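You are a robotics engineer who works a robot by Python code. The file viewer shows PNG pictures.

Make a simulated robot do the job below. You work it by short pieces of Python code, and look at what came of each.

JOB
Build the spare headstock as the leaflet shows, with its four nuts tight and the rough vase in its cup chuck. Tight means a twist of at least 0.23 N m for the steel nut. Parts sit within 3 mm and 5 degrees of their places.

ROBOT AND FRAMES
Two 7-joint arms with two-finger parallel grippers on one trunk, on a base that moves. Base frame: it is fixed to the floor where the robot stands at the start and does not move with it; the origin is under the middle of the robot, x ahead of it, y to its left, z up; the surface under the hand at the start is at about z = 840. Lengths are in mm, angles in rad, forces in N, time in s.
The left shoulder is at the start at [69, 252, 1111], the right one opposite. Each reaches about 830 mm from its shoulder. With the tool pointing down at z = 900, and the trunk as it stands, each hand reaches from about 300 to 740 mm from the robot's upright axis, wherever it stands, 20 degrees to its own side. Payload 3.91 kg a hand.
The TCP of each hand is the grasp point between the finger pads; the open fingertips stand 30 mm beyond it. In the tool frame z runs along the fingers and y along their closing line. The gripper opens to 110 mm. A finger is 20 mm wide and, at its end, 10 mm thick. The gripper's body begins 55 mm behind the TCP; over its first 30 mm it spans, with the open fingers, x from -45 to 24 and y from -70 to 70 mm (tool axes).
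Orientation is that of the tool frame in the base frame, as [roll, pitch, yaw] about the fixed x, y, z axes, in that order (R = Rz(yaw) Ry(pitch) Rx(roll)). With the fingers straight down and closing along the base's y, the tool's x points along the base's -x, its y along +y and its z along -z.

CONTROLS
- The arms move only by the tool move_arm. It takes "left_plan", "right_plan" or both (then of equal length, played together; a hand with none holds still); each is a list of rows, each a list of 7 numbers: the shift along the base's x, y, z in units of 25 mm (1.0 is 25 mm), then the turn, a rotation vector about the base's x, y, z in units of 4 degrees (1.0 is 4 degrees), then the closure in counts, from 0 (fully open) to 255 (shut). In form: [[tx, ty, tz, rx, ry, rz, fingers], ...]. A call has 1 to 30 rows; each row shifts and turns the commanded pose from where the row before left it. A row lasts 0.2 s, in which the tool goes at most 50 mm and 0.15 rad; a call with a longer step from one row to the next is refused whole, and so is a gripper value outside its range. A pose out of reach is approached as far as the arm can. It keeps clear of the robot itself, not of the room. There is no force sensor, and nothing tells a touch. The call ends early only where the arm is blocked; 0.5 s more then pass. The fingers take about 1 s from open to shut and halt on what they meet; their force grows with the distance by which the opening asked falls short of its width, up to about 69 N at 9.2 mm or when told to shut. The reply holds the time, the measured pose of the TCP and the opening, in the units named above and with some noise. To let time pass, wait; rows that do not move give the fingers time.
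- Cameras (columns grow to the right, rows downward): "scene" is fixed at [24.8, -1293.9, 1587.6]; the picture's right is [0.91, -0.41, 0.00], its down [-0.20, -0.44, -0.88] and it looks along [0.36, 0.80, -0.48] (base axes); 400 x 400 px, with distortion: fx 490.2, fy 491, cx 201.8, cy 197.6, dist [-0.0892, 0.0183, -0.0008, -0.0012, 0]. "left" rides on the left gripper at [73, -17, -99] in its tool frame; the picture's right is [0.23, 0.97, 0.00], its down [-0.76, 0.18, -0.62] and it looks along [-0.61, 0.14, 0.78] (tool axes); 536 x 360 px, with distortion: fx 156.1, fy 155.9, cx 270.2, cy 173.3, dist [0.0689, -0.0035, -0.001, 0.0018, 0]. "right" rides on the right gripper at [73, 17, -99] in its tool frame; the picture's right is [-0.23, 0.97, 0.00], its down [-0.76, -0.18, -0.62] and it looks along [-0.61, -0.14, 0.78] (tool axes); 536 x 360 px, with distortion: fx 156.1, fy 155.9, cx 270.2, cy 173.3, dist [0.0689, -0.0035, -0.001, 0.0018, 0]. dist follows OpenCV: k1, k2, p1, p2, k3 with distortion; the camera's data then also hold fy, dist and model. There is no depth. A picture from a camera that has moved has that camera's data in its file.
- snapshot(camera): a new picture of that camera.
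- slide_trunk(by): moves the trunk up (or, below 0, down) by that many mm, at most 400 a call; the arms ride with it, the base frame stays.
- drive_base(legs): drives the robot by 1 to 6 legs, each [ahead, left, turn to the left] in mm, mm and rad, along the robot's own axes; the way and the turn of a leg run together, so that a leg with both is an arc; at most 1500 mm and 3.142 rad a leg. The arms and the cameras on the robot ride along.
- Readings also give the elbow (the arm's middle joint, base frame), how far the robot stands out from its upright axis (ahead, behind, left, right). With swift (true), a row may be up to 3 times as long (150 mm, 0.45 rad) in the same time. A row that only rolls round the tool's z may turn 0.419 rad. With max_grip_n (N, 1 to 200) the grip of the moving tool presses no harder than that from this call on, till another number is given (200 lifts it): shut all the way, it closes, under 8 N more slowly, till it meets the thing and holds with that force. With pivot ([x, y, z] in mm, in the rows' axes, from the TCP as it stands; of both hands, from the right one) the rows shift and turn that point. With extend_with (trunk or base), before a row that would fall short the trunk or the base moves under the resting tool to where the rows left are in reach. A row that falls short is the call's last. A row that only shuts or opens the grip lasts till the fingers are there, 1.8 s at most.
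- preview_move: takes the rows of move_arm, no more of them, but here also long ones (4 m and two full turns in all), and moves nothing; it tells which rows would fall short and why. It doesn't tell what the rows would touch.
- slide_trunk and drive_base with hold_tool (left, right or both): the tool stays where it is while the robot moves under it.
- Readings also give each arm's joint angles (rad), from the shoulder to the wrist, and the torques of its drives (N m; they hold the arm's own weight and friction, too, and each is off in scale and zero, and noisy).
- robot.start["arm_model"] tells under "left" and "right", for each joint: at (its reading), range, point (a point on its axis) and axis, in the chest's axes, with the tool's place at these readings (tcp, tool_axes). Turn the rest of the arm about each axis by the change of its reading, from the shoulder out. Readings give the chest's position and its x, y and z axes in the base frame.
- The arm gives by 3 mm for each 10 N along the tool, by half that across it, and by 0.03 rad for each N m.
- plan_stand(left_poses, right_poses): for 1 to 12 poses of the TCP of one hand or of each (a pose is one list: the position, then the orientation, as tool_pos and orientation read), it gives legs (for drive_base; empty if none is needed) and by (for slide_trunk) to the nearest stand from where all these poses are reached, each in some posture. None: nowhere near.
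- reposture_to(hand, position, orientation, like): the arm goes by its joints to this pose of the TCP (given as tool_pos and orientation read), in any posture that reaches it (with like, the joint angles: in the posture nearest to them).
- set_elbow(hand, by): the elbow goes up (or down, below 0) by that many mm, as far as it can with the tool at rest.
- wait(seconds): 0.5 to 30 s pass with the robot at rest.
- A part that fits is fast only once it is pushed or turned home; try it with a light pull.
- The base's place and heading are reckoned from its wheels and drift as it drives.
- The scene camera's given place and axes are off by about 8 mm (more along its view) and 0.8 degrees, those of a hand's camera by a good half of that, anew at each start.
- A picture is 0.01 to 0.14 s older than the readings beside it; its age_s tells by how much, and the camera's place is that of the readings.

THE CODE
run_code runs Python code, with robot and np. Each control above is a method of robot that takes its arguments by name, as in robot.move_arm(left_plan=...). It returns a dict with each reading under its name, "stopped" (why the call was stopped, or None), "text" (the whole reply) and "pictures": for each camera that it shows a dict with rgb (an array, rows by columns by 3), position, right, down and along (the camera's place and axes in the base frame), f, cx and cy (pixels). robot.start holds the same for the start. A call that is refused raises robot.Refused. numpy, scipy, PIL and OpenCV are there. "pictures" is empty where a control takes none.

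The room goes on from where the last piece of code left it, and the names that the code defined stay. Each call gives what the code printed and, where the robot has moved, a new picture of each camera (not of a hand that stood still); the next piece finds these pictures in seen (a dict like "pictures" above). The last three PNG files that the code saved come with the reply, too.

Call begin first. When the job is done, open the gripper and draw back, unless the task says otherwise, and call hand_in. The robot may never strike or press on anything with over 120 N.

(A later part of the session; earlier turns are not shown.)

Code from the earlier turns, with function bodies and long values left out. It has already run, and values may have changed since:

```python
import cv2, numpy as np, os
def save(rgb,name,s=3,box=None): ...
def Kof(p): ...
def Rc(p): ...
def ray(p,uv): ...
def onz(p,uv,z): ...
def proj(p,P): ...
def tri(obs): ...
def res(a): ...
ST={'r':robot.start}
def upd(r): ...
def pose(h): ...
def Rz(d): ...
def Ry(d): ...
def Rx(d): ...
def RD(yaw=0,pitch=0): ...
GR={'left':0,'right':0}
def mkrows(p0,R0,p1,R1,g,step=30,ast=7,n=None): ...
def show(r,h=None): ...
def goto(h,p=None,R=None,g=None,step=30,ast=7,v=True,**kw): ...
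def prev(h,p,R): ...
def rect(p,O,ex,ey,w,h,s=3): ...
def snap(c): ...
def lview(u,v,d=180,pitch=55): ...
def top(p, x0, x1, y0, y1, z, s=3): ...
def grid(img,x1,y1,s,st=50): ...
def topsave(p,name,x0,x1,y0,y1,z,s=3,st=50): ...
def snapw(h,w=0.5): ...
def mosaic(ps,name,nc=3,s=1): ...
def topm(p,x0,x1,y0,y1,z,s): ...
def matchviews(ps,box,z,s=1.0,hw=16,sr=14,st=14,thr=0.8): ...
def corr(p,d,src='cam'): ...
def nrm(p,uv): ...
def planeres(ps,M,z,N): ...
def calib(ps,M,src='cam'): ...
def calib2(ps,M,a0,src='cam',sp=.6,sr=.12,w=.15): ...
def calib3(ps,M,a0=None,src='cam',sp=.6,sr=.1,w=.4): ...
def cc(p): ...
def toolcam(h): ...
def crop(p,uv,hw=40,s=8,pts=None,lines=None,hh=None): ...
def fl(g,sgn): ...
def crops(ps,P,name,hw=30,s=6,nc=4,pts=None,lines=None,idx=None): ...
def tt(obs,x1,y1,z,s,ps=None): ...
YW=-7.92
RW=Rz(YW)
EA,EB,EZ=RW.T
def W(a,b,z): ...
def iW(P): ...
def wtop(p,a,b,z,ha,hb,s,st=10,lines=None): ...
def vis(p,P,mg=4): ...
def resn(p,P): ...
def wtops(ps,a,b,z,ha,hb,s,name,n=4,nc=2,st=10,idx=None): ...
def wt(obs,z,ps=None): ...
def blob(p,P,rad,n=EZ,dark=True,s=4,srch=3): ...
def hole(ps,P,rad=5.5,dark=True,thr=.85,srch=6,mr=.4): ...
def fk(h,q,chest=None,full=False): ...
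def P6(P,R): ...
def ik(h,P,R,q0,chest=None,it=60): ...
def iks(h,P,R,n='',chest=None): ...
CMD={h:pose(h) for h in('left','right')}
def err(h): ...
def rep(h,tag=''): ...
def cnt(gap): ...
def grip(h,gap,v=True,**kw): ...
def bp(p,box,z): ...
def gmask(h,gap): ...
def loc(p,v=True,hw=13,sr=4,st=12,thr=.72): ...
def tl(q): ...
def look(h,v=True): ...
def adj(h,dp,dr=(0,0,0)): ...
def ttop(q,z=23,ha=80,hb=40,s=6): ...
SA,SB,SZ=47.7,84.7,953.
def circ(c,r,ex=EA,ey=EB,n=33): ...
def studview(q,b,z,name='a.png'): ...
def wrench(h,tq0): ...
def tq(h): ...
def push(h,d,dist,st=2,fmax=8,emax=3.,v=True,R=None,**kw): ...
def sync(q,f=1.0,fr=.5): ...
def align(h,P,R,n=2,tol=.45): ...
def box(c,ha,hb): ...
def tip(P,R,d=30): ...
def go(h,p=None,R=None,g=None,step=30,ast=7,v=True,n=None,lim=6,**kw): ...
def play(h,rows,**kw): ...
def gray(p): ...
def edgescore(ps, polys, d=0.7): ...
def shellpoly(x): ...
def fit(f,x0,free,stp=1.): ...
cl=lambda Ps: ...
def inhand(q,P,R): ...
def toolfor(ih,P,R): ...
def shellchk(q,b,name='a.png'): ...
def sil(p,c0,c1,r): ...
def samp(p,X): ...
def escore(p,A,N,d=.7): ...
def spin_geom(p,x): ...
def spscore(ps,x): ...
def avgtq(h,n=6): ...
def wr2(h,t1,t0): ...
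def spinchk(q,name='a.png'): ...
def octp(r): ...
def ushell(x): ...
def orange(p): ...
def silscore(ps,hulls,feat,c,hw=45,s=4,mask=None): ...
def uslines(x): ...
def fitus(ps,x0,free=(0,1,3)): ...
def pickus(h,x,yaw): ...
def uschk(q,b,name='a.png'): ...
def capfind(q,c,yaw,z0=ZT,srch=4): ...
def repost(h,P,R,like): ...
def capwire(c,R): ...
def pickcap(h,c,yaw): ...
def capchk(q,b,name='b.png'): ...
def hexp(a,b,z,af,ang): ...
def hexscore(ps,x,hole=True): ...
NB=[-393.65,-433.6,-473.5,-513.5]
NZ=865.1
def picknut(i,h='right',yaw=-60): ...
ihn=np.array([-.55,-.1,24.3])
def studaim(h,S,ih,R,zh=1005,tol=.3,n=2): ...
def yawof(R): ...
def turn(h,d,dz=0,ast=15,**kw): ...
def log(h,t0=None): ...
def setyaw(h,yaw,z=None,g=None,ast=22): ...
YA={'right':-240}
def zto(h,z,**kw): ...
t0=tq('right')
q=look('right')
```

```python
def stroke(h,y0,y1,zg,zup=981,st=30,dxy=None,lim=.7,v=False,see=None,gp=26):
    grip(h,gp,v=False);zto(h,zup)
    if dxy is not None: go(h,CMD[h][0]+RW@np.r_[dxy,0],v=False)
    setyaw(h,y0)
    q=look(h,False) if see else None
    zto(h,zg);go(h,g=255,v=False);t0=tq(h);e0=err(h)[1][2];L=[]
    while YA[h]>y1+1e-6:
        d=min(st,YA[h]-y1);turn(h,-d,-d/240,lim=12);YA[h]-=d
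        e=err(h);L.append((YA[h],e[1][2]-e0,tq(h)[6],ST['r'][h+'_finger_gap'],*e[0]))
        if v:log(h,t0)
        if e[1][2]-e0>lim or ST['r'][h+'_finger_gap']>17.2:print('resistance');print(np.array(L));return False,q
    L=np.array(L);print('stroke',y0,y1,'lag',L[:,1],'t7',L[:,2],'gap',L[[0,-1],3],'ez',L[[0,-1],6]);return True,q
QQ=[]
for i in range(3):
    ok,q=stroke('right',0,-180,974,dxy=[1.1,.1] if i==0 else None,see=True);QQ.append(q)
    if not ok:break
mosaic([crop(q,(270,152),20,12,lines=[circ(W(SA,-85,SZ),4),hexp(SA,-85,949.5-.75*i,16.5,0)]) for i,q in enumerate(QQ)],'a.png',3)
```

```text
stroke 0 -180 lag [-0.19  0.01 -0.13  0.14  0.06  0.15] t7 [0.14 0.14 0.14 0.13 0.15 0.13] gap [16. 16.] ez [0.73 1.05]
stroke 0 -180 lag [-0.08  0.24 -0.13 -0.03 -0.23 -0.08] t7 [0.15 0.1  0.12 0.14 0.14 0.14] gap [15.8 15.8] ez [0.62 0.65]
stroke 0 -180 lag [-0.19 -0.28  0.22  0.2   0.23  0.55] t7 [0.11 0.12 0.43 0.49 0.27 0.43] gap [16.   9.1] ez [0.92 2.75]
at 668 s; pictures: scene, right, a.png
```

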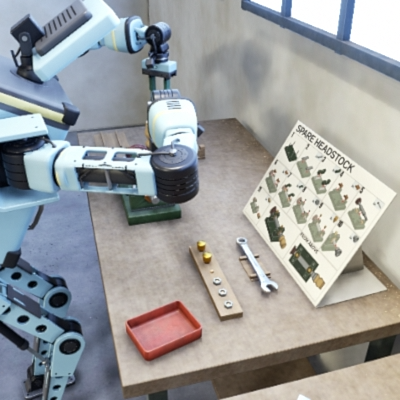

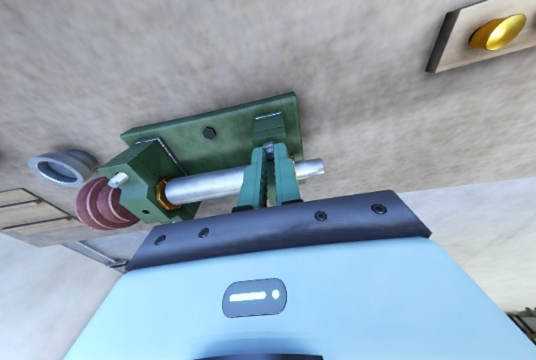

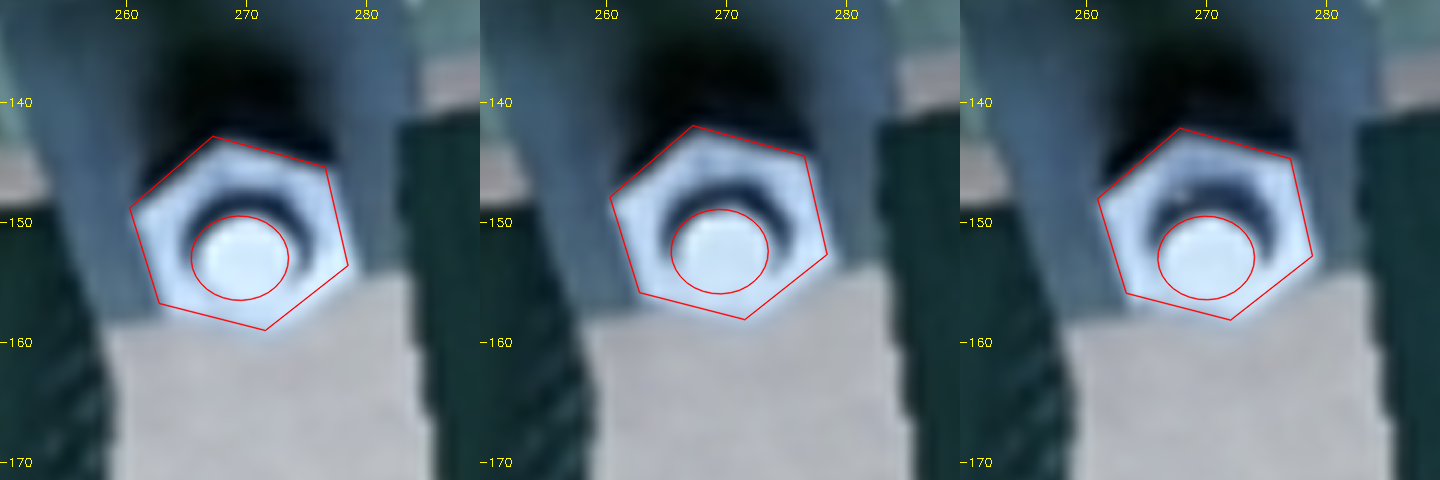

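```python
grip('right',26,v=False);zto('right',984);qa=look('right',False);setyaw('right',-90);qc=look('right',False);setyaw('right',0);qb=look('right')
def nutfit(qs,a,b,z=947.3,free=(0,1,2,4),name='a.png'):
    for q in qs:q['mask']=gmask(q['hand'],q['gap']+3)
    best=max((fit(lambda x:hexscore(qs,x,False),[a,b,z,16.5,an,5.3],free,.7) for an in(-20,0,20)),key=lambda t:t[1]);x=best[0];x[4]=(x[4]+30)%60-30
    print('nutfit',x,best[1])
    if name: mosaic([crop(q,proj(q,W(a,b,z))[0],22,11,lines=[circ(W(a,b,SZ),4),hexp(*x[:5])]) for q in qs],name,len(qs))
    return x
x=nutfit([qa,qc,qb],SA,-85)
```

```text
loc n 145 corr [ 0.11  0.01 -0.33  0.02  0.04  0.01] tool [ 47.39 -84.27 986.73] vis-cmd [ 0.63 -0.4   2.73] [-0.09  0.19  0.02] vis-read [2.09 1.84 0.23]
nutfit [ 48.45 -84.79 947.59  16.5  -22.57   5.3 ] 143.40101423425884
at 674 s; pictures: scene, right, a.png
```

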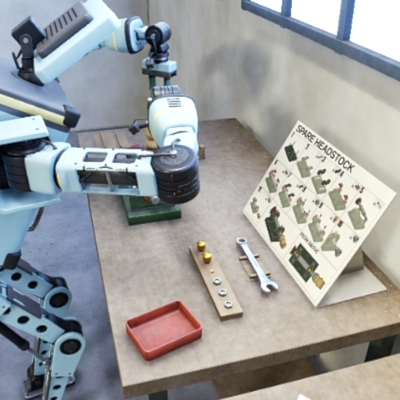

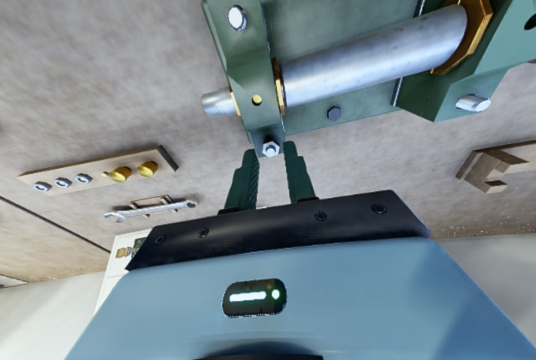

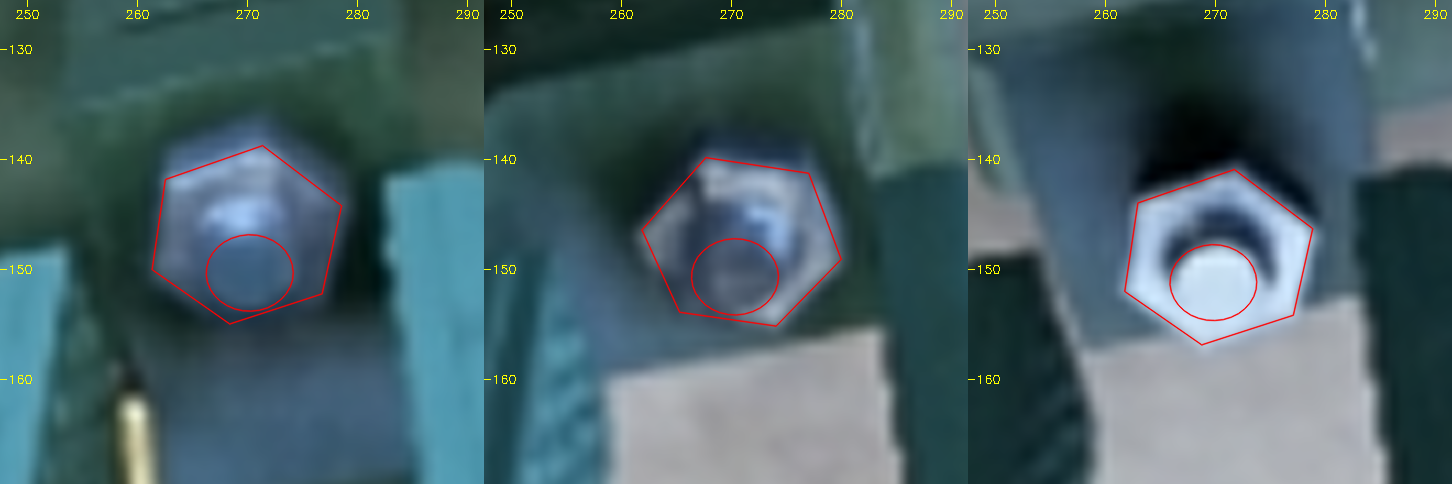

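```python
def picknut(i,h='right',yaw=-60):
    Rg=RD(YW+yaw);c=W(80.2,NB[i],0)
    go(h,c+960*EZ,Rg,g=cnt(29),v=False)
    q=align(h,c+903*EZ,Rg,1,.5)
    q['mask']=gmask(h,q['gap'])
    x,s=fit(lambda x:hexscore([q],x),[80.2,NB[i],NZ,16.5,0,5.3],[0,1,4],.6);print('nut',x,s)
    assert s>120 and abs(x[4])<6
    d=W(*x[:3])-q['vp'];d[2]=0
    go(h,CMD[h][0]+d+(889.3-q['vp'][2])*EZ,step=7,v=False);qa=look(h,False);qa['mask']=q['mask']
    x,s=fit(lambda x:hexscore([qa],x),x,[0,1],.4);ih=inhand(qa,W(*x[:3]),RW)[0];print('in hand',ih,s);ih[1]=-.1
    go(h,g=255,max_grip_n=45,v=False);go(h,CMD[h][0]+14*EZ,step=4,v=False);go(h,CMD[h][0]+60*EZ,step=15);qb=look(h,False)
    N=iW(qb['vp']+qb['vR']@ih)
    mosaic([crop(qa,proj(qa,W(*x[:3]))[0],22,11,lines=[hexp(*x[:5])]),crop(qb,proj(qb,W(*N))[0],22,11,lines=[hexp(*N,16.5,0),circ(W(*N),5.3)])],'a.png',2)
    assert 15<qb['gap']<17.2
    return ih
zto('right',1020);go('right',W(80,-300,1020),RD(YW-60),v=False)
ihn=picknut(1)
go('right',W(80,NB[1],1020),v=False);go('right',W(-SA+20,-SB-50,1020),RD(YW+60));YA['right']=60
q=studaim('right',W(-SA,-85,SZ),ihn,RD(YW+60),1011)
```

```text
r [  79.  -304.9 1023.4] err [-1.  -4.9  3.4] [0.13 0.12 0.33] gap 26.1 q [ 2.13  1.25 -1.33  2.   -1.42  1.83 -1.19] tq [12.51, -1.27, 6.68, -0.3, -0.09, -0.01, 0.06] 
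Traceback (most recent call last):
  File "code86", line 17, in <module>
    zto('right',1020);go('right',W(80,-300,1020),RD(YW-60),v=False)
                      ~~^^^^^^^^^^^^^^^^^^^^^^^^^^^^^^^^^^^^^^^^^^^
  File "code44", line 12, in go
    CMD[h]=pose(h);raise RuntimeError(r['text'][:300])
                   ^^^^^^^^^^^^^^^^^^^^^^^^^^^^^^^^^^^
RuntimeError: time: 678.0
left_tool_pos: [560.6, 269.5, 1059.8]
left_orientation: [3.14, 0.004, -2.488]
left_finger_gap: 42.9
left_joint angles: [2.482, 0.733, -1.787, 1.492, -1.279, 1.66, -1.749]
left_joint torques: [18.49, -2.54, 7.79, -2.16, 0.14, 0.05, 0.16]
left_elbow: [313.7, 452.5, 1216.3]
right_tool_pos:
at 678 s; pictures: scene, right
```

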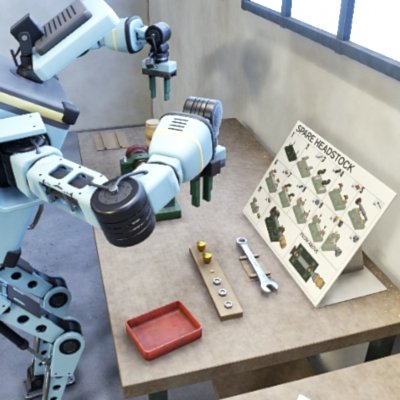

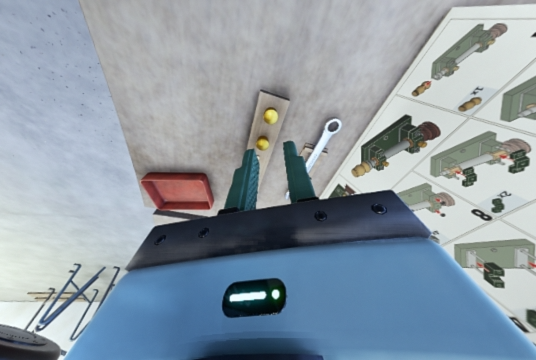

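```python
q=look('right');sync(q,1,1)
ihn=picknut(1)
go('right',W(80,NB[1],1020),v=False);go('right',W(-SA+20,-SB-50,1020),RD(YW+60));YA['right']=60
q=studaim('right',W(-SA,-85,SZ),ihn,RD(YW+60),1011)
```

```text
loc n 246 corr [ 0.32 -0.4   0.85 -0.01  0.05 -0.06] tool [  79.46 -301.71 1022.95] vis-cmd [ 0.5   3.14 -0.45] [-0.03  0.1  -0.04] vis-read [ 0.53  2.95 -0.55]
loc n 46 corr [ 0.82  0.17  0.72  0.   -0.01 -0.02] tool [  79.78 -431.42  902.6 ] vis-cmd [-0.42  2.18 -0.4 ] [-0.09 -0.14 -0.05] vis-read [0.47 1.52 0.5 ]
loc n 40 corr [ 1.08  1.36  0.76  0.05 -0.02 -0.01] tool [  80.9  -433.49  902.62] vis-cmd [ 0.7   0.11 -0.38] [-0.09 -0.11 -0.04] vis-read [ 0.52  2.73 -0.18]
nut [  80.12 -433.49  865.1    16.5     1.81    5.3 ] 346.17549404836006
in hand [-0.84 -0.03 24.22] 296.29974800446394
 r [  81.2 -436.   963.3] err [ 1.7 -2.4 -0.4] [-0.1  -0.16 -0.07] gap 16.0 q [ 1.92  1.51 -1.3   1.87 -1.54  1.69 -1.6 ] tq [9.6, 1.75, 7.53, -0.2, -0.04, -0.01, 0.14] 
 r [ -24.8 -135.2 1019.1] err [ 2.9 -0.5 -0.9] [ 0.12 -0.03 -0.08] gap 16.0 q [ 2.14  0.88 -1.25  2.35 -1.28  1.8  -2.54] tq [13.73, -0.24, 6.18, -1.35, 0.01, -0.03, 0.05] 
stud [-47.78 -84.78 953.  ] 0.94 nut [-45.41 -85.39 987.6 ] d [-2.37  0.61  0.  ] tilt [ 0.13 -0.12 -0.12]
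stud [-47.81 -84.91 953.  ] 0.94 nut [-46.87 -85.13 987.43] d [-0.93  0.22  0.  ] tilt [ 0.11 -0.14 -0.12]
stud [-47.96 -85.11 953.  ] 0.94 nut [-47.97 -84.99 987.47] d [ 0.01 -0.12  0.  ] tilt [ 0.19 -0.2  -0.12]
at 698 s; pictures: scene, right, a.png, b.png
```

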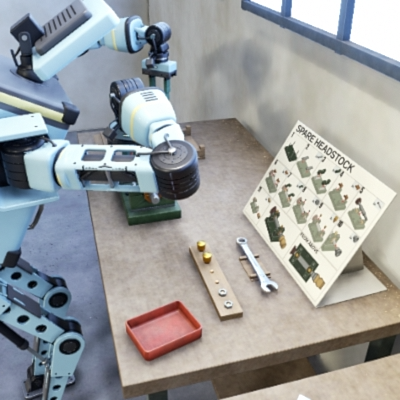

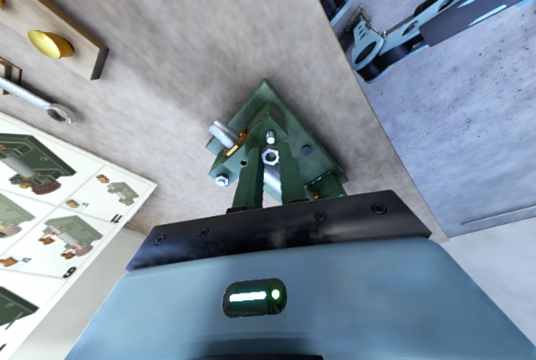

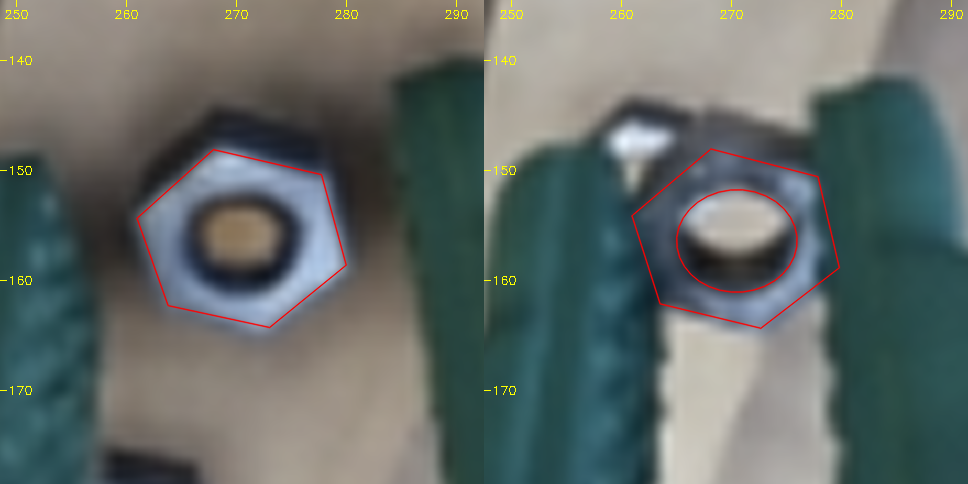

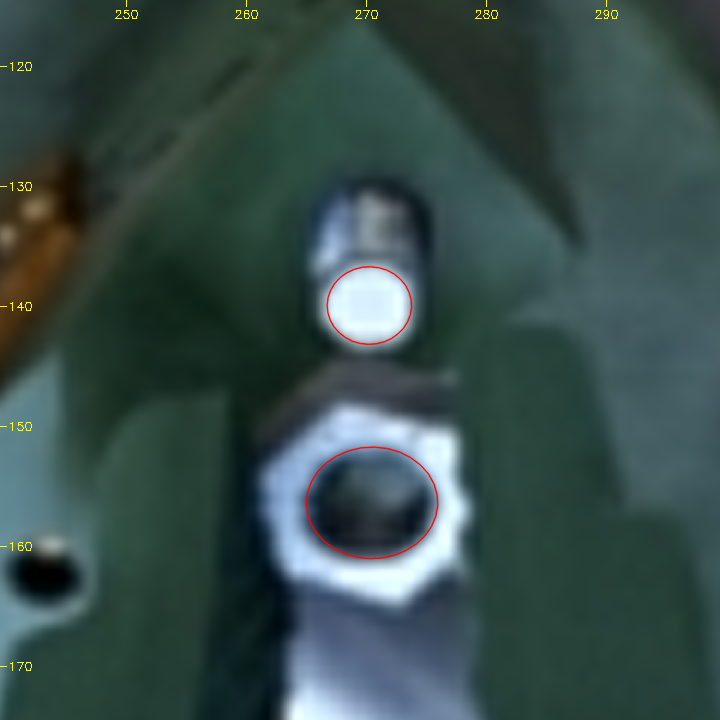

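```python
def startnut(h,ih):
    zto(h,989)
    ok=push(h,-EZ,11,1.4,fmax=5,emax=2.8,v=False)
    assert ok,'early contact'
    push(h,-EZ,3.9,1.3,fmax=5,emax=2.8)
    q=look(h);print('nut bottom',q['vp'][2]-ih[2]-8.5)
    assert q['vp'][2]<977.5
    t0=tq(h)
    for i in range(8):
        p,R=CMD[h];R1=Rz(-30)@R;go(h,p+(R-R1)@ih,R1,ast=15,v=False);YA[h]-=30;log(h,t0)
        assert abs(err(h)[1][2])<1.2
def centre(h,S,q):
    # shift the command so that the tool axis stands on the stud, and re-sync the height
    Q,mx=blob(q,S,4,dark=False,srch=2)
    d=(S if mx<.7 else (S+Q)/2)-q['vp'];d[2]=0
    adj(h,(0,0,(q['vp'][2]-CMD[h][0][2])*.8));go(h,CMD[h][0]+d*.8,v=False);return d@RW
def stroke(h,S,y0,y1,zg,zup=982,st=30,lim=.25,gp=26,y=None):
    grip(h,gp,v=False);zto(h,zup);setyaw(h,y0)
    q=look(h,False);d=centre(h,S,q)
    zto(h,zg);go(h,g=255,v=False);L=[];e0=err(h)[1][2];ok=True
    while YA[h]>y1+1e-6:
        dd=min(st,YA[h]-y1);turn(h,-dd,-dd/240,lim=12);YA[h]-=dd
        e=err(h);g=ST['r'][h+'_finger_gap'];L.append((YA[h],e[1][2]-e0,tq(h)[6],g,*e[0]))
        if tq(h)[6]-T7[h]>lim or not 15<g<17.2:ok=False;break
    L=np.array(L);print('stroke',y0,YA[h],'d',d[:2].round(1),'t7',L[:,2],'gap',L[[0,-1],3],'e',L[-1,4:].round(1),'' if ok else 'RESISTANCE');return ok,q
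T7={'right':.12}
S=W(-SA,-85,SZ)
startnut('right',ihn)
QQ=[]
for i in range(3):
    ok,q=stroke('right',S,0,-180,974.8,lim=.18);QQ.append(q)
    if not ok:break
mosaic([crop(q,(270,150),20,12,lines=[circ(S,4),hexp(-SA,-85,950.5-.75*i,16.5,0)]) for i,q in enumerate(QQ)],'a.png',3)
```

```text
[-51.2 -85.  976.7] err [ 2.5 -0.5 -0.3] [ 0.1  0.  -0.1] F [0. 0. 0.] M [0. 0. 0.]
  [-51.2 -85.  975.4] err [ 3.6 -2.   0.2] [ 0.1  0.  -0.1] F [-0.2 -1.6 -0.7] M [ 0.29 -0.08  0.01]
  [-51.2 -85.  974.1] err [ 3.6 -2.   1.5] [ 0.1  0.  -0.1] F [-1.6 -6.2  4.1] M [ 0.71 -0.09  0.03]
loc n 167 corr [ 0.14  0.66 -0.44 -0.08 -0.01 -0.03] tool [-48.16 -85.53 975.76] vis-cmd [ 3.   -0.49  1.66] [ 0.11 -0.11 -0.11] vis-read [-0.6   1.48  0.16]
nut bottom 943.0363048826159
yaw 30 zc 974.1 err [ 3.6 -1.9  1.4] [-0.17 -0.23 -0.04] F [-0.8 -1.2 -0.9] t7 0.14 gap 16.0 q7 -1.833
yaw -0 zc 974.1 err [ 2.6 -1.5  0.7] [-0.21 -0.17  0.09] F [-0.5 -2.2 -0.7] t7 0.11 gap 16.0 q7 -1.316
yaw -30 zc 974.1 err [ 2.6 -1.5  0.5] [-0.27 -0.17 -0.27] F [-0.3 -1.2 -1.6] t7 0.1 gap 16.0 q7 -0.787
yaw -60 zc 974.1 err [ 2.3 -1.   0.5] [-0.12  0.1  -0.24] F [ 0.8  0.8 -0.3] t7 0.15 gap 16.0 q7 -0.269
yaw -90 zc 974.1 err [ 2.2 -1.   0.4] [ 0.    0.26 -0.32] F [ 0.8  0.7 -0.2] t7 0.11 gap 16.0 q7 0.248
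yaw -120 zc 974.1 err [ 2.2 -1.6  0.9] [ 0.    0.24 -0.4 ] F [ 0.1  0.5 -0.5] t7 0.14 gap 16.0 q7 0.77
yaw -150 zc 974.1 err [ 2.2 -1.6  0.7] [ 0.21  0.05 -0.36] F [ 3.2 -0.4 -1.2] t7 0.13 gap 16.0 q7 1.29
yaw -180 zc 974.1 err [ 3.  -1.6 -0.4] [ 0.15 -0.06 -0.39] F [-0.2  1.1 -0.3] t7 0.15 gap 16.0 q7 1.806
stroke 0 -180 d [-0.8 -1. ] t7 [0.08 0.07 0.11 0.14 0.04 0.05] gap [16.2 16.2] e [ 2.  -0.4 -1.2] 
stroke 0 -180 d [-0.4 -0.2] t7 [0.13 0.08 0.1  0.14 0.05 0.13] gap [16. 16.] e [ 3.4 -1.8 -0. ] 
stroke 0 -180 d [0.2 0.1] t7 [0.1  0.1  0.07 0.12 0.12 0.15] gap [16.2 16.2] e [ 3.   0.1 -0.2]
at 756 s; pictures: scene, right, a.png
```

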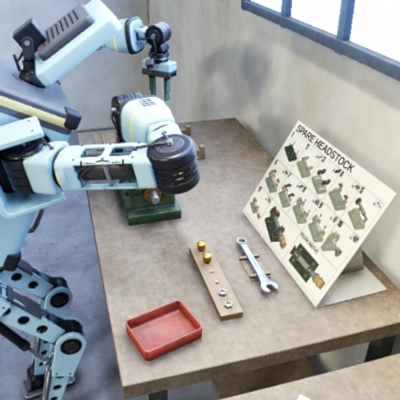

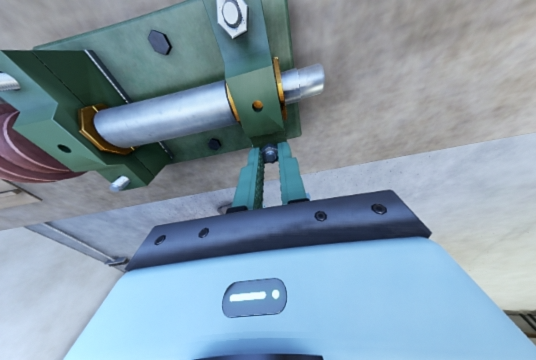

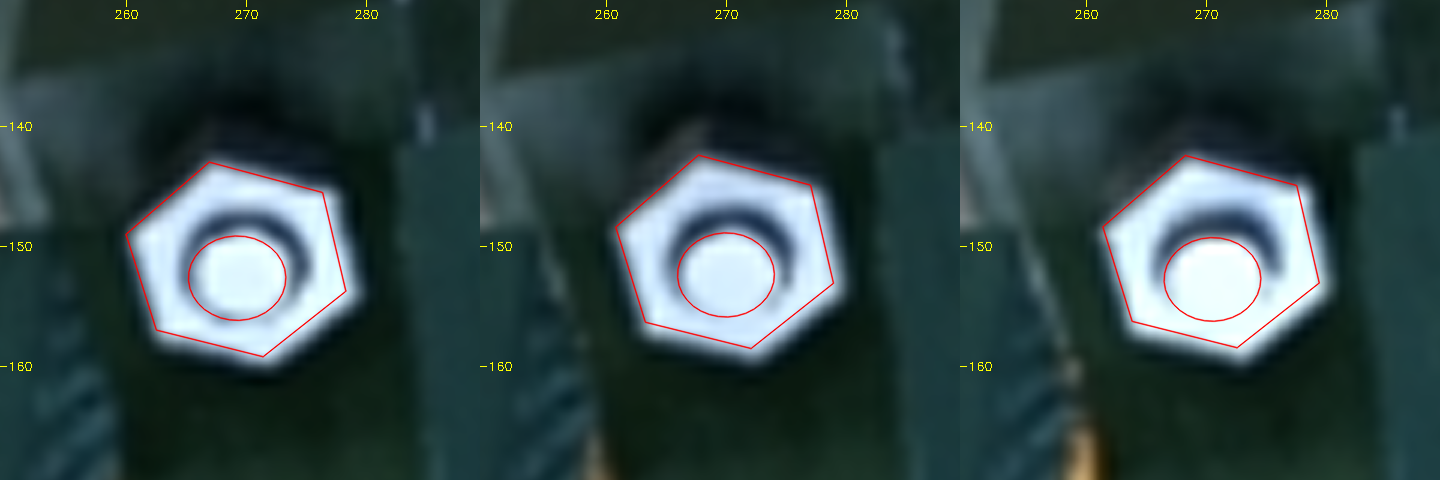

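```python
def fine(h,S,y0,y1,st=7.5,lim=.2,zg=971.8,force=200):
    grip(h,21.5,v=False);zto(h,982);setyaw(h,y0)
    q=look(h,False);d=centre(h,S,q)
    zto(h,zg);go(h,g=255,v=False,max_grip_n=force);L=[];e0=err(h)[1][2];ok=True
    while YA[h]>y1+1e-6:
        dd=min(st,YA[h]-y1);turn(h,-dd,-dd/240,lim=12);YA[h]-=dd
        e=err(h);g=ST['r'][h+'_finger_gap'];L.append((YA[h],e[1][2]-e0,tq(h)[6],g,*e[0]))
        if tq(h)[6]-T7[h]>lim or not 14.5<g<17.2:ok=False;break
    L=np.array(L);print('fine',y0,YA[h],'d',d[:2].round(1),'t7',L[:,2],'lag',L[:,1],'gap',L[[0,-1],3],'e',L[-1,4:].round(1),'' if ok else 'RESISTANCE');return ok,q
ok,q=fine('right',S,0,-30)
for i in range(4):
    if not ok:break
    ok,q=fine('right',S,30,-30)
print(avgtq('right')[6])
q=look('right');save(crop(q,(270,152),25,12,lines=[circ(S,4)]),'a.png',1)
```

```text
fine 0 -30.0 d [-0.1  0.1] t7 [0.13 0.14 0.15 0.13] lag [-0.12 -0.07 -0.07 -0.14] gap [15.9 15.9] e [ 2.9 -1.6  1.4] 
fine 30 -30.0 d [ 0.5 -0.1] t7 [0.1  0.13 0.11 0.04 0.13 0.14 0.11 0.13] lag [0.11 0.27 0.32 0.02 0.3  0.41 0.41 0.29] gap [15.9 15.9] e [ 3.  -0.7 -0.9] 
fine 30 -30.0 d [-0.5 -0.1] t7 [0.12 0.16 0.12 0.13 0.06 0.15 0.11 0.15] lag [0.11 0.39 0.09 0.02 0.02 0.24 0.12 0.06] gap [15.9 15.9] e [ 2.3 -0.1 -1.8] 
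fine 30 -30.0 d [-0.   0.1] t7 [0.16 0.14 0.12 0.13 0.12 0.06 0.14 0.1 ] lag [-0.35 -0.24 -0.2  -0.09 -0.15 -0.1   0.01 -0.23] gap [15.9 15.9] e [ 3.6 -1.6 -0.1] 
fine 30 -30.0 d [-0.5  0.5] t7 [0.11 0.12 0.07 0.12 0.17 0.04 0.13 0.14] lag [-0.18  0.05  0.03 -0.09  0.02 -0.22  0.12  0.  ] gap [15.7 15.7] e [ 2.7  0.2 -1.5] 
0.09833333333333334
loc n 118 corr [ 1.95  0.83 -0.22 -0.   -0.13 -0.1 ] tool [-47.85 -84.29 970.78] vis-cmd [ 3.27  0.64 -0.77] [-0.11  0.12 -0.07] vis-read [0.54 0.41 0.78]
at 805 s; pictures: scene, right, a.png
```

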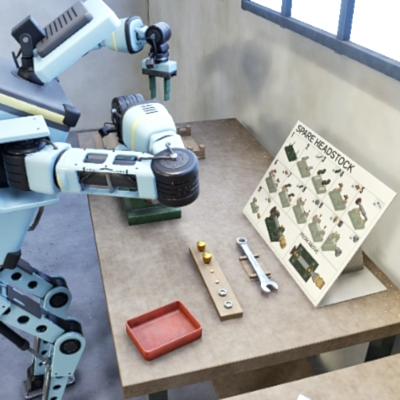

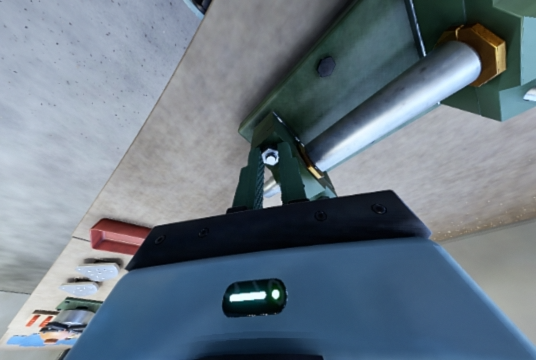

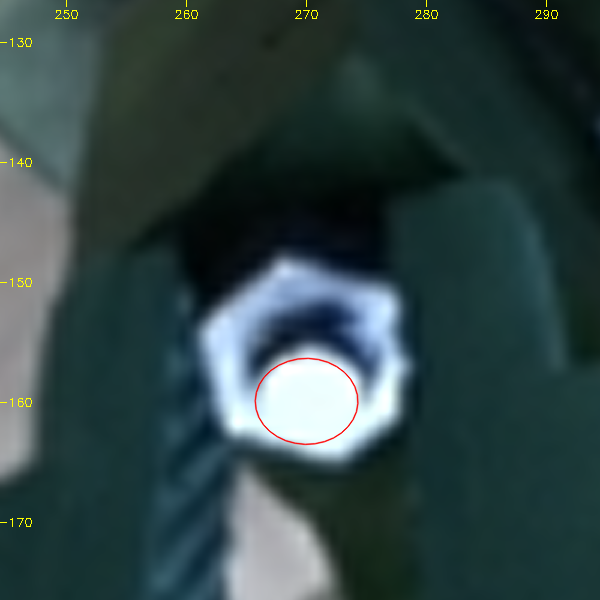

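```python
QQ=[]
for i in range(6):
    ok,q=fine('right',S,30,-30,st=10);QQ.append(q)
    if not ok:break
print(avgtq('right')[6])
mosaic([crop(q,(270,150),20,12,lines=[circ(S,4),hexp(-SA,-85,947.1-.25*i,16.5,30)]) for i,q in enumerate(QQ)],'a.png',3)
```

```text
fine 30 -30 d [ 1.2 -0.1] t7 [0.11 0.12 0.14 0.11 0.16 0.12] lag [ 0.15 -0.05  0.25 -0.23  0.14  0.12] gap [15.6 15.6] e [ 0.8 -1.4 -0.4] 
fine 30 -30 d [-0.2  0.6] t7 [0.13 0.13 0.14 0.16 0.15 0.13] lag [ 0.15 -0.17  0.02 -0.23  0.03  0.  ] gap [15.8 15.8] e [ 2.8 -1.6 -0.4] 
fine 30 -30 d [ 0.4 -0.4] t7 [0.11 0.14 0.18 0.12 0.09 0.17] lag [-0.08  0.06 -0.15 -0.18 -0.32 -0.11] gap [15.9 15.9] e [ 1.2 -1.7  0.5] 
fine 30 -30 d [-0.4  0.2] t7 [0.14 0.15 0.14 0.15 0.16 0.14] lag [ 0.2   0.    0.14 -0.12 -0.03  0.12] gap [15.6 15.6] e [ 1.4 -1.9  0.4] 
fine 30 -30 d [0.5 0.3] t7 [0.07 0.14 0.11 0.18 0.1  0.12] lag [ 0.2  -0.05  0.2  -0.    0.03 -0.06] gap [15.3 15.3] e [ 0.7 -1.5 -0.3] 
fine 30 -30 d [ 0.  -0.5] t7 [0.12 0.17 0.05 0.14 0.1  0.13] lag [ 0.09 -0.17 -0.15 -0.29 -0.14 -0.06] gap [15.5 15.5] e [ 1.  -0.7 -0.9] 
0.06666666666666667
at 858 s; pictures: scene, a.png
```

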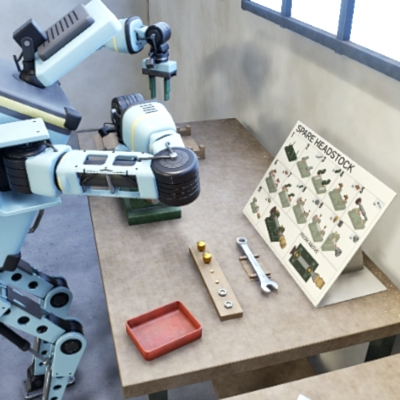

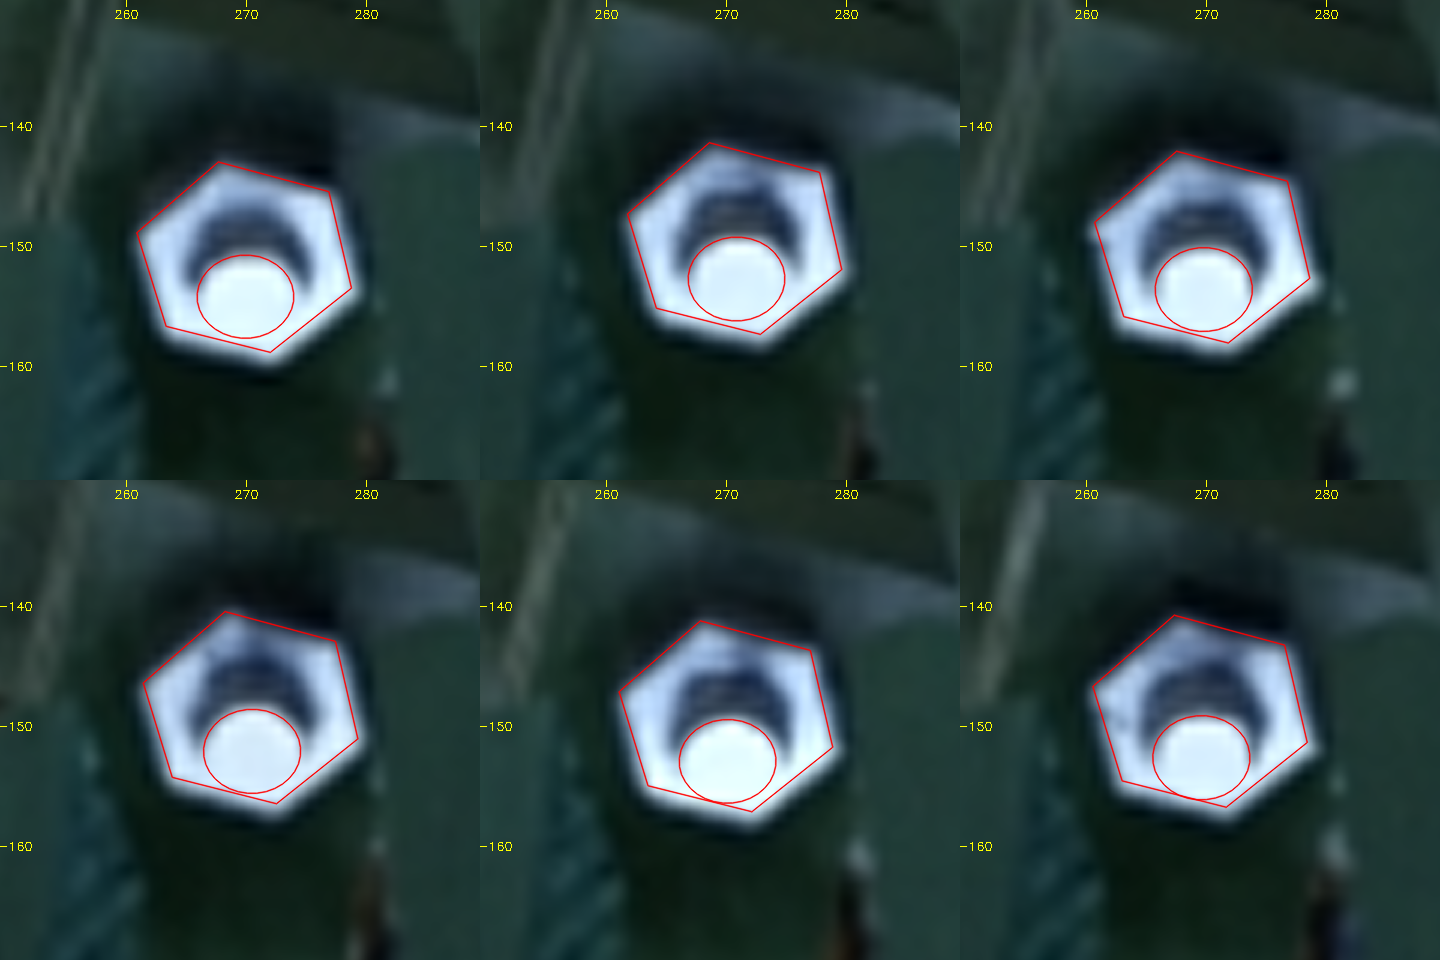

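```python
QQ=[]
for i in range(6):
    ok,q=fine('right',S,30,-30,st=10,zg=971);QQ.append(q)
    if not ok:break
print(avgtq('right')[6])
mosaic([crop(q,(270,150),20,12,lines=[circ(S,4),hexp(-SA,-85,946,16.5,30)]) for i,q in enumerate(QQ)],'a.png',3)
```

```text
fine 30 -30 d [-0.1  0.2] t7 [0.14 0.2  0.15 0.13 0.13 0.17] lag [-0.14 -0.28  0.14  0.05  0.2  -0.17] gap [15.6 15.6] e [ 2.7 -1.2 -0.6] 
fine 30 -30 d [0.3 0.2] t7 [0.17 0.18 0.19 0.26 0.23 0.31] lag [0.15 0.   0.25 0.23 0.14 0.34] gap [15.6 15.6] e [ 1.1  0.4 -1.1] 
fine 30 10 d [ 0.2 -0.1] t7 [0.31 0.36] lag [0.2  0.52] gap [15.6 15.6] e [ 1.6 -1.1  0.2] RESISTANCE
0.16333333333333336
at 882 s; pictures: scene, right, a.png
```

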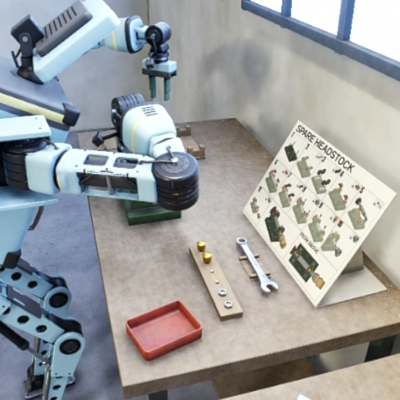

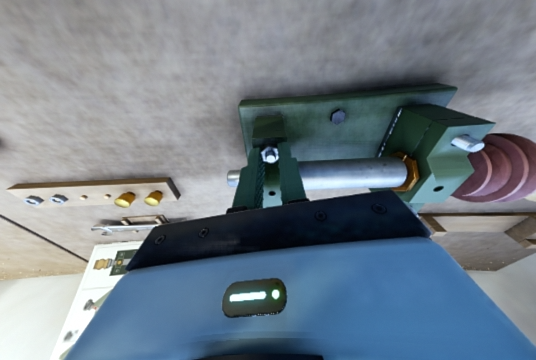

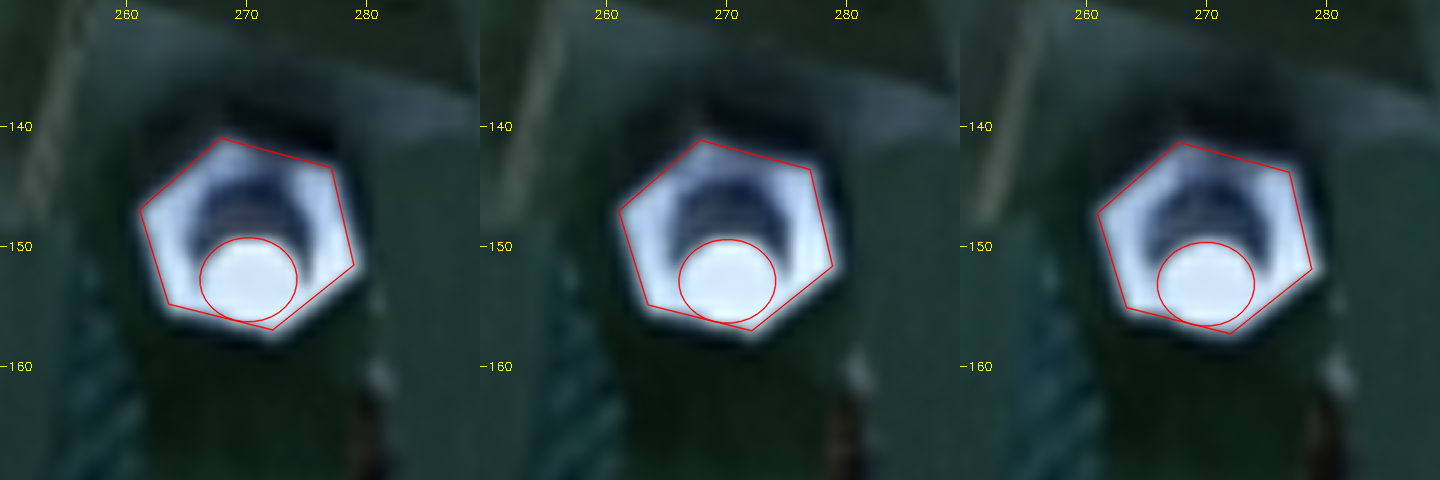

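```python
NA={'NR':10}
def tostud(h,S,yaw):
    grip(h,21.5,v=False);zto(h,1000);go(h,np.r_[S[:2],1000],v=False,lim=9);setyaw(h,yaw);zto(h,984)
    for i in range(2): q=look(h,False);d=centre(h,S,q)
    sync(look(h),1,.5);return q
S=W(SA,-85,SZ)
q=tostud('right',S,37.4-60)
x=nutfit([q],SA,-85,947.6,(0,1,4))
ok,q=fine('right',S,x[4],-30,st=4,lim=.3)
ok,q=fine('right',S,30,-30,st=6,lim=.3) if ok else (ok,q)
```

```text
loc n 239 corr [ 1.59  0.74 -0.31 -0.01  0.06  0.11] tool [ 47.97 -85.24 984.13] vis-cmd [ 2.48 -0.44 -0.03] [-0.13 -0.03 -0.  ] vis-read [ 1.27  2.29 -0.47]
nutfit [ 48.33 -84.89 947.6   16.5  -20.38   5.3 ] 193.1597213647869
fine -20.37979090182887 -30.0 d [-0.3  0.4] t7 [0.09 0.12 0.12] lag [0.39 0.21 0.22] gap [15.8 15.8] e [-1.8  0.4 -1.6] 
fine 30 -30 d [-0.1 -0.5] t7 [0.15 0.1  0.16 0.16 0.12 0.17 0.14 0.15 0.16 0.15] lag [-0.02 -0.15 -0.11 -0.19 -0.21  0.18  0.16  0.03  0.02  0.  ] gap [15.9 15.9] e [-1.7 -0.3 -0.8]
at 905 s; pictures: scene, right, a.png
```

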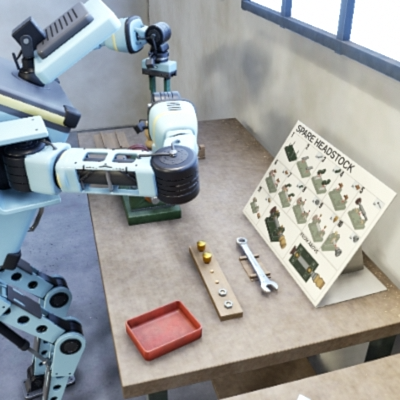

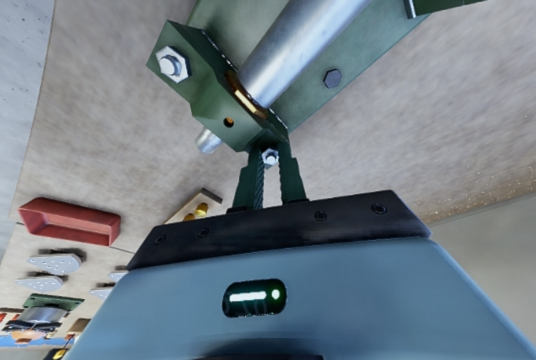

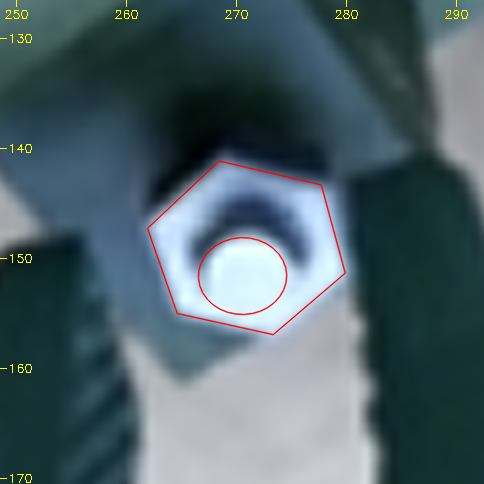

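```python
for i in range(13):
    ok,q=fine('right',S,30,-30,st=15 if i<6 else 10,zg=971.5 if i<4 else 971,lim=.2)
    if not ok:break
save(crop(q,(270,150),20,12,lines=[circ(S,4),hexp(SA,-85,946,16.5,30)]),'a.png',1)
```

```text
fine 30 -30 d [1.  0.3] t7 [0.19 0.16 0.15 0.12] lag [-0.3  -0.38 -0.16 -0.23] gap [15.8 15.8] e [ 0.3 -1.4  1.2] 
fine 30 -30 d [ 0.  -0.6] t7 [0.15 0.13 0.16 0.14] lag [-0.36 -0.43 -0.5  -0.23] gap [15.6 15.6] e [-1.8  0.   0.2] 
fine 30 -30 d [-0.4  0.2] t7 [0.12 0.19 0.14 0.13] lag [0.27 0.2  0.18 0.29] gap [15.7 15.7] e [-0.8 -1.3  0.5] 
fine 30 -30 d [-0.3 -0.3] t7 [0.15 0.16 0.16 0.22] lag [-0.13 -0.21 -0.22 -0.06] gap [15.5 15.5] e [-1.5  0.3 -0. ] 
fine 30 -30 d [ 0.7 -0.5] t7 [0.24 0.22 0.23 0.23] lag [0.16 0.31 0.01 0.12] gap [15.6 15.6] e [-0.6 -0.6 -1.5] 
fine 30 -30 d [-0.5  0.1] t7 [0.25 0.28 0.26 0.33] lag [0.45 0.6  0.47 0.46] gap [15.8 15.8] e [-0.5  0.6 -1.1] RESISTANCE
at 951 s; pictures: scene, a.png
```

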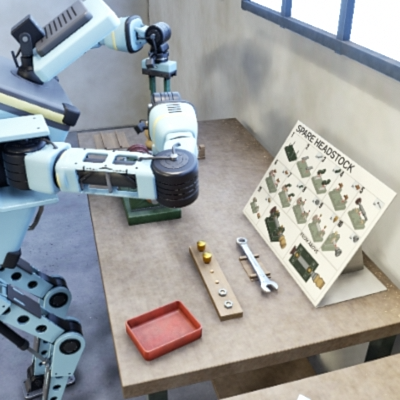

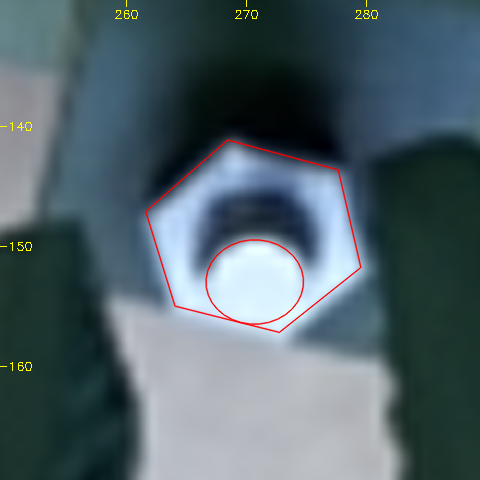

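```python
for i in range(5):
    ok,q=fine('right',S,30,-30,st=6,zg=970.8,lim=.40)
    if not ok:break
save(crop(q,(270,150),20,12,lines=[circ(S,4),hexp(SA,-85,946,16.5,30)]),'a.png',1)
```

```text
fine 30 -30 d [0.5 0.7] t7 [0.18 0.33 0.33 0.35 0.32 0.35 0.33 0.36 0.39 0.4 ] lag [0.33 0.43 0.35 0.67 0.37 0.52 0.68 0.49 0.65 0.57] gap [15.6 15.6] e [-0.5 -0.7 -0.6] 
fine 30 -6 d [-0.6 -0.4] t7 [0.4  0.41 0.44 0.44 0.45 1.02] lag [0.5  0.37 0.41 0.27 0.31 1.33] gap [15.8 16.4] e [-1.9  0.4 -0.2] RESISTANCE
at 974 s; pictures: scene, right, a.png
```

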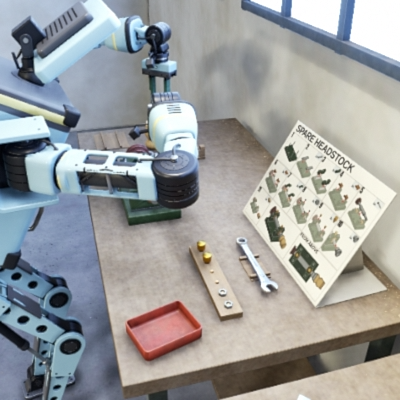

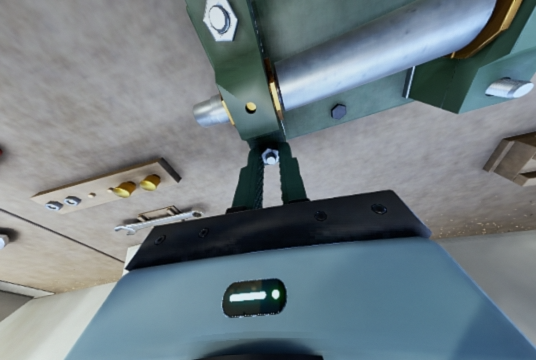

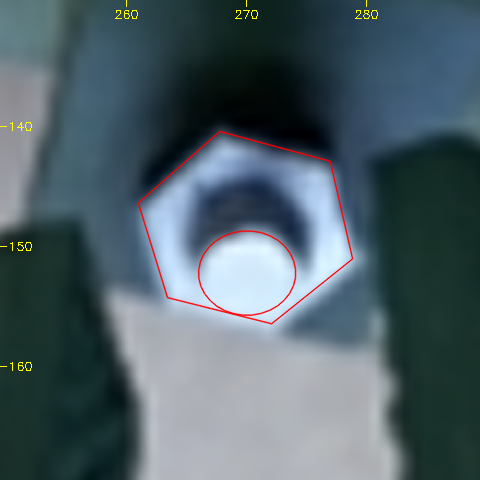

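```python
turn('right',2.5);YA['right']+=2.5;log('right')
S=W(-SA,-85,SZ)
q=tostud('right',S,10)
x=nutfit([q],-SA,-85,946,(0,1,4))
y0=x[4] if x[4]>-20 else x[4]+60
for i in range(4):
    ok,q=fine('right',S,y0,-30,st=3,zg=970.8,lim=.43);y0=30
    if not ok:break
print(avgtq('right',2)[6])
```

```text
yaw -4 zc 970.7 err [-1.6  0.3 -0.3] [0.44 0.19 0.21] F [0. 0. 0.] t7 0.39 gap 16.1 q7 -1.573
loc n 168 corr [ 1.55 -0.64  0.18  0.03  0.    0.04] tool [-48.15 -84.68 984.64] vis-cmd [-0.48  0.12 -0.03] [ 0.11 -0.15 -0.15] vis-read [0.51 1.68 0.54]
nutfit [-47.62 -85.18 946.    16.5   21.12   5.3 ] 212.8877830828405
fine 21.121417336460937 12.121417336460937 d [ 0.4 -0. ] t7 [-0.09  0.32  0.56] lag [0.19 0.9  1.38] gap [15.9 15.8] e [-1.1 -1.7 -0.7] RESISTANCE
0.28500000000000003
at 992 s; pictures: scene, right, a.png
```

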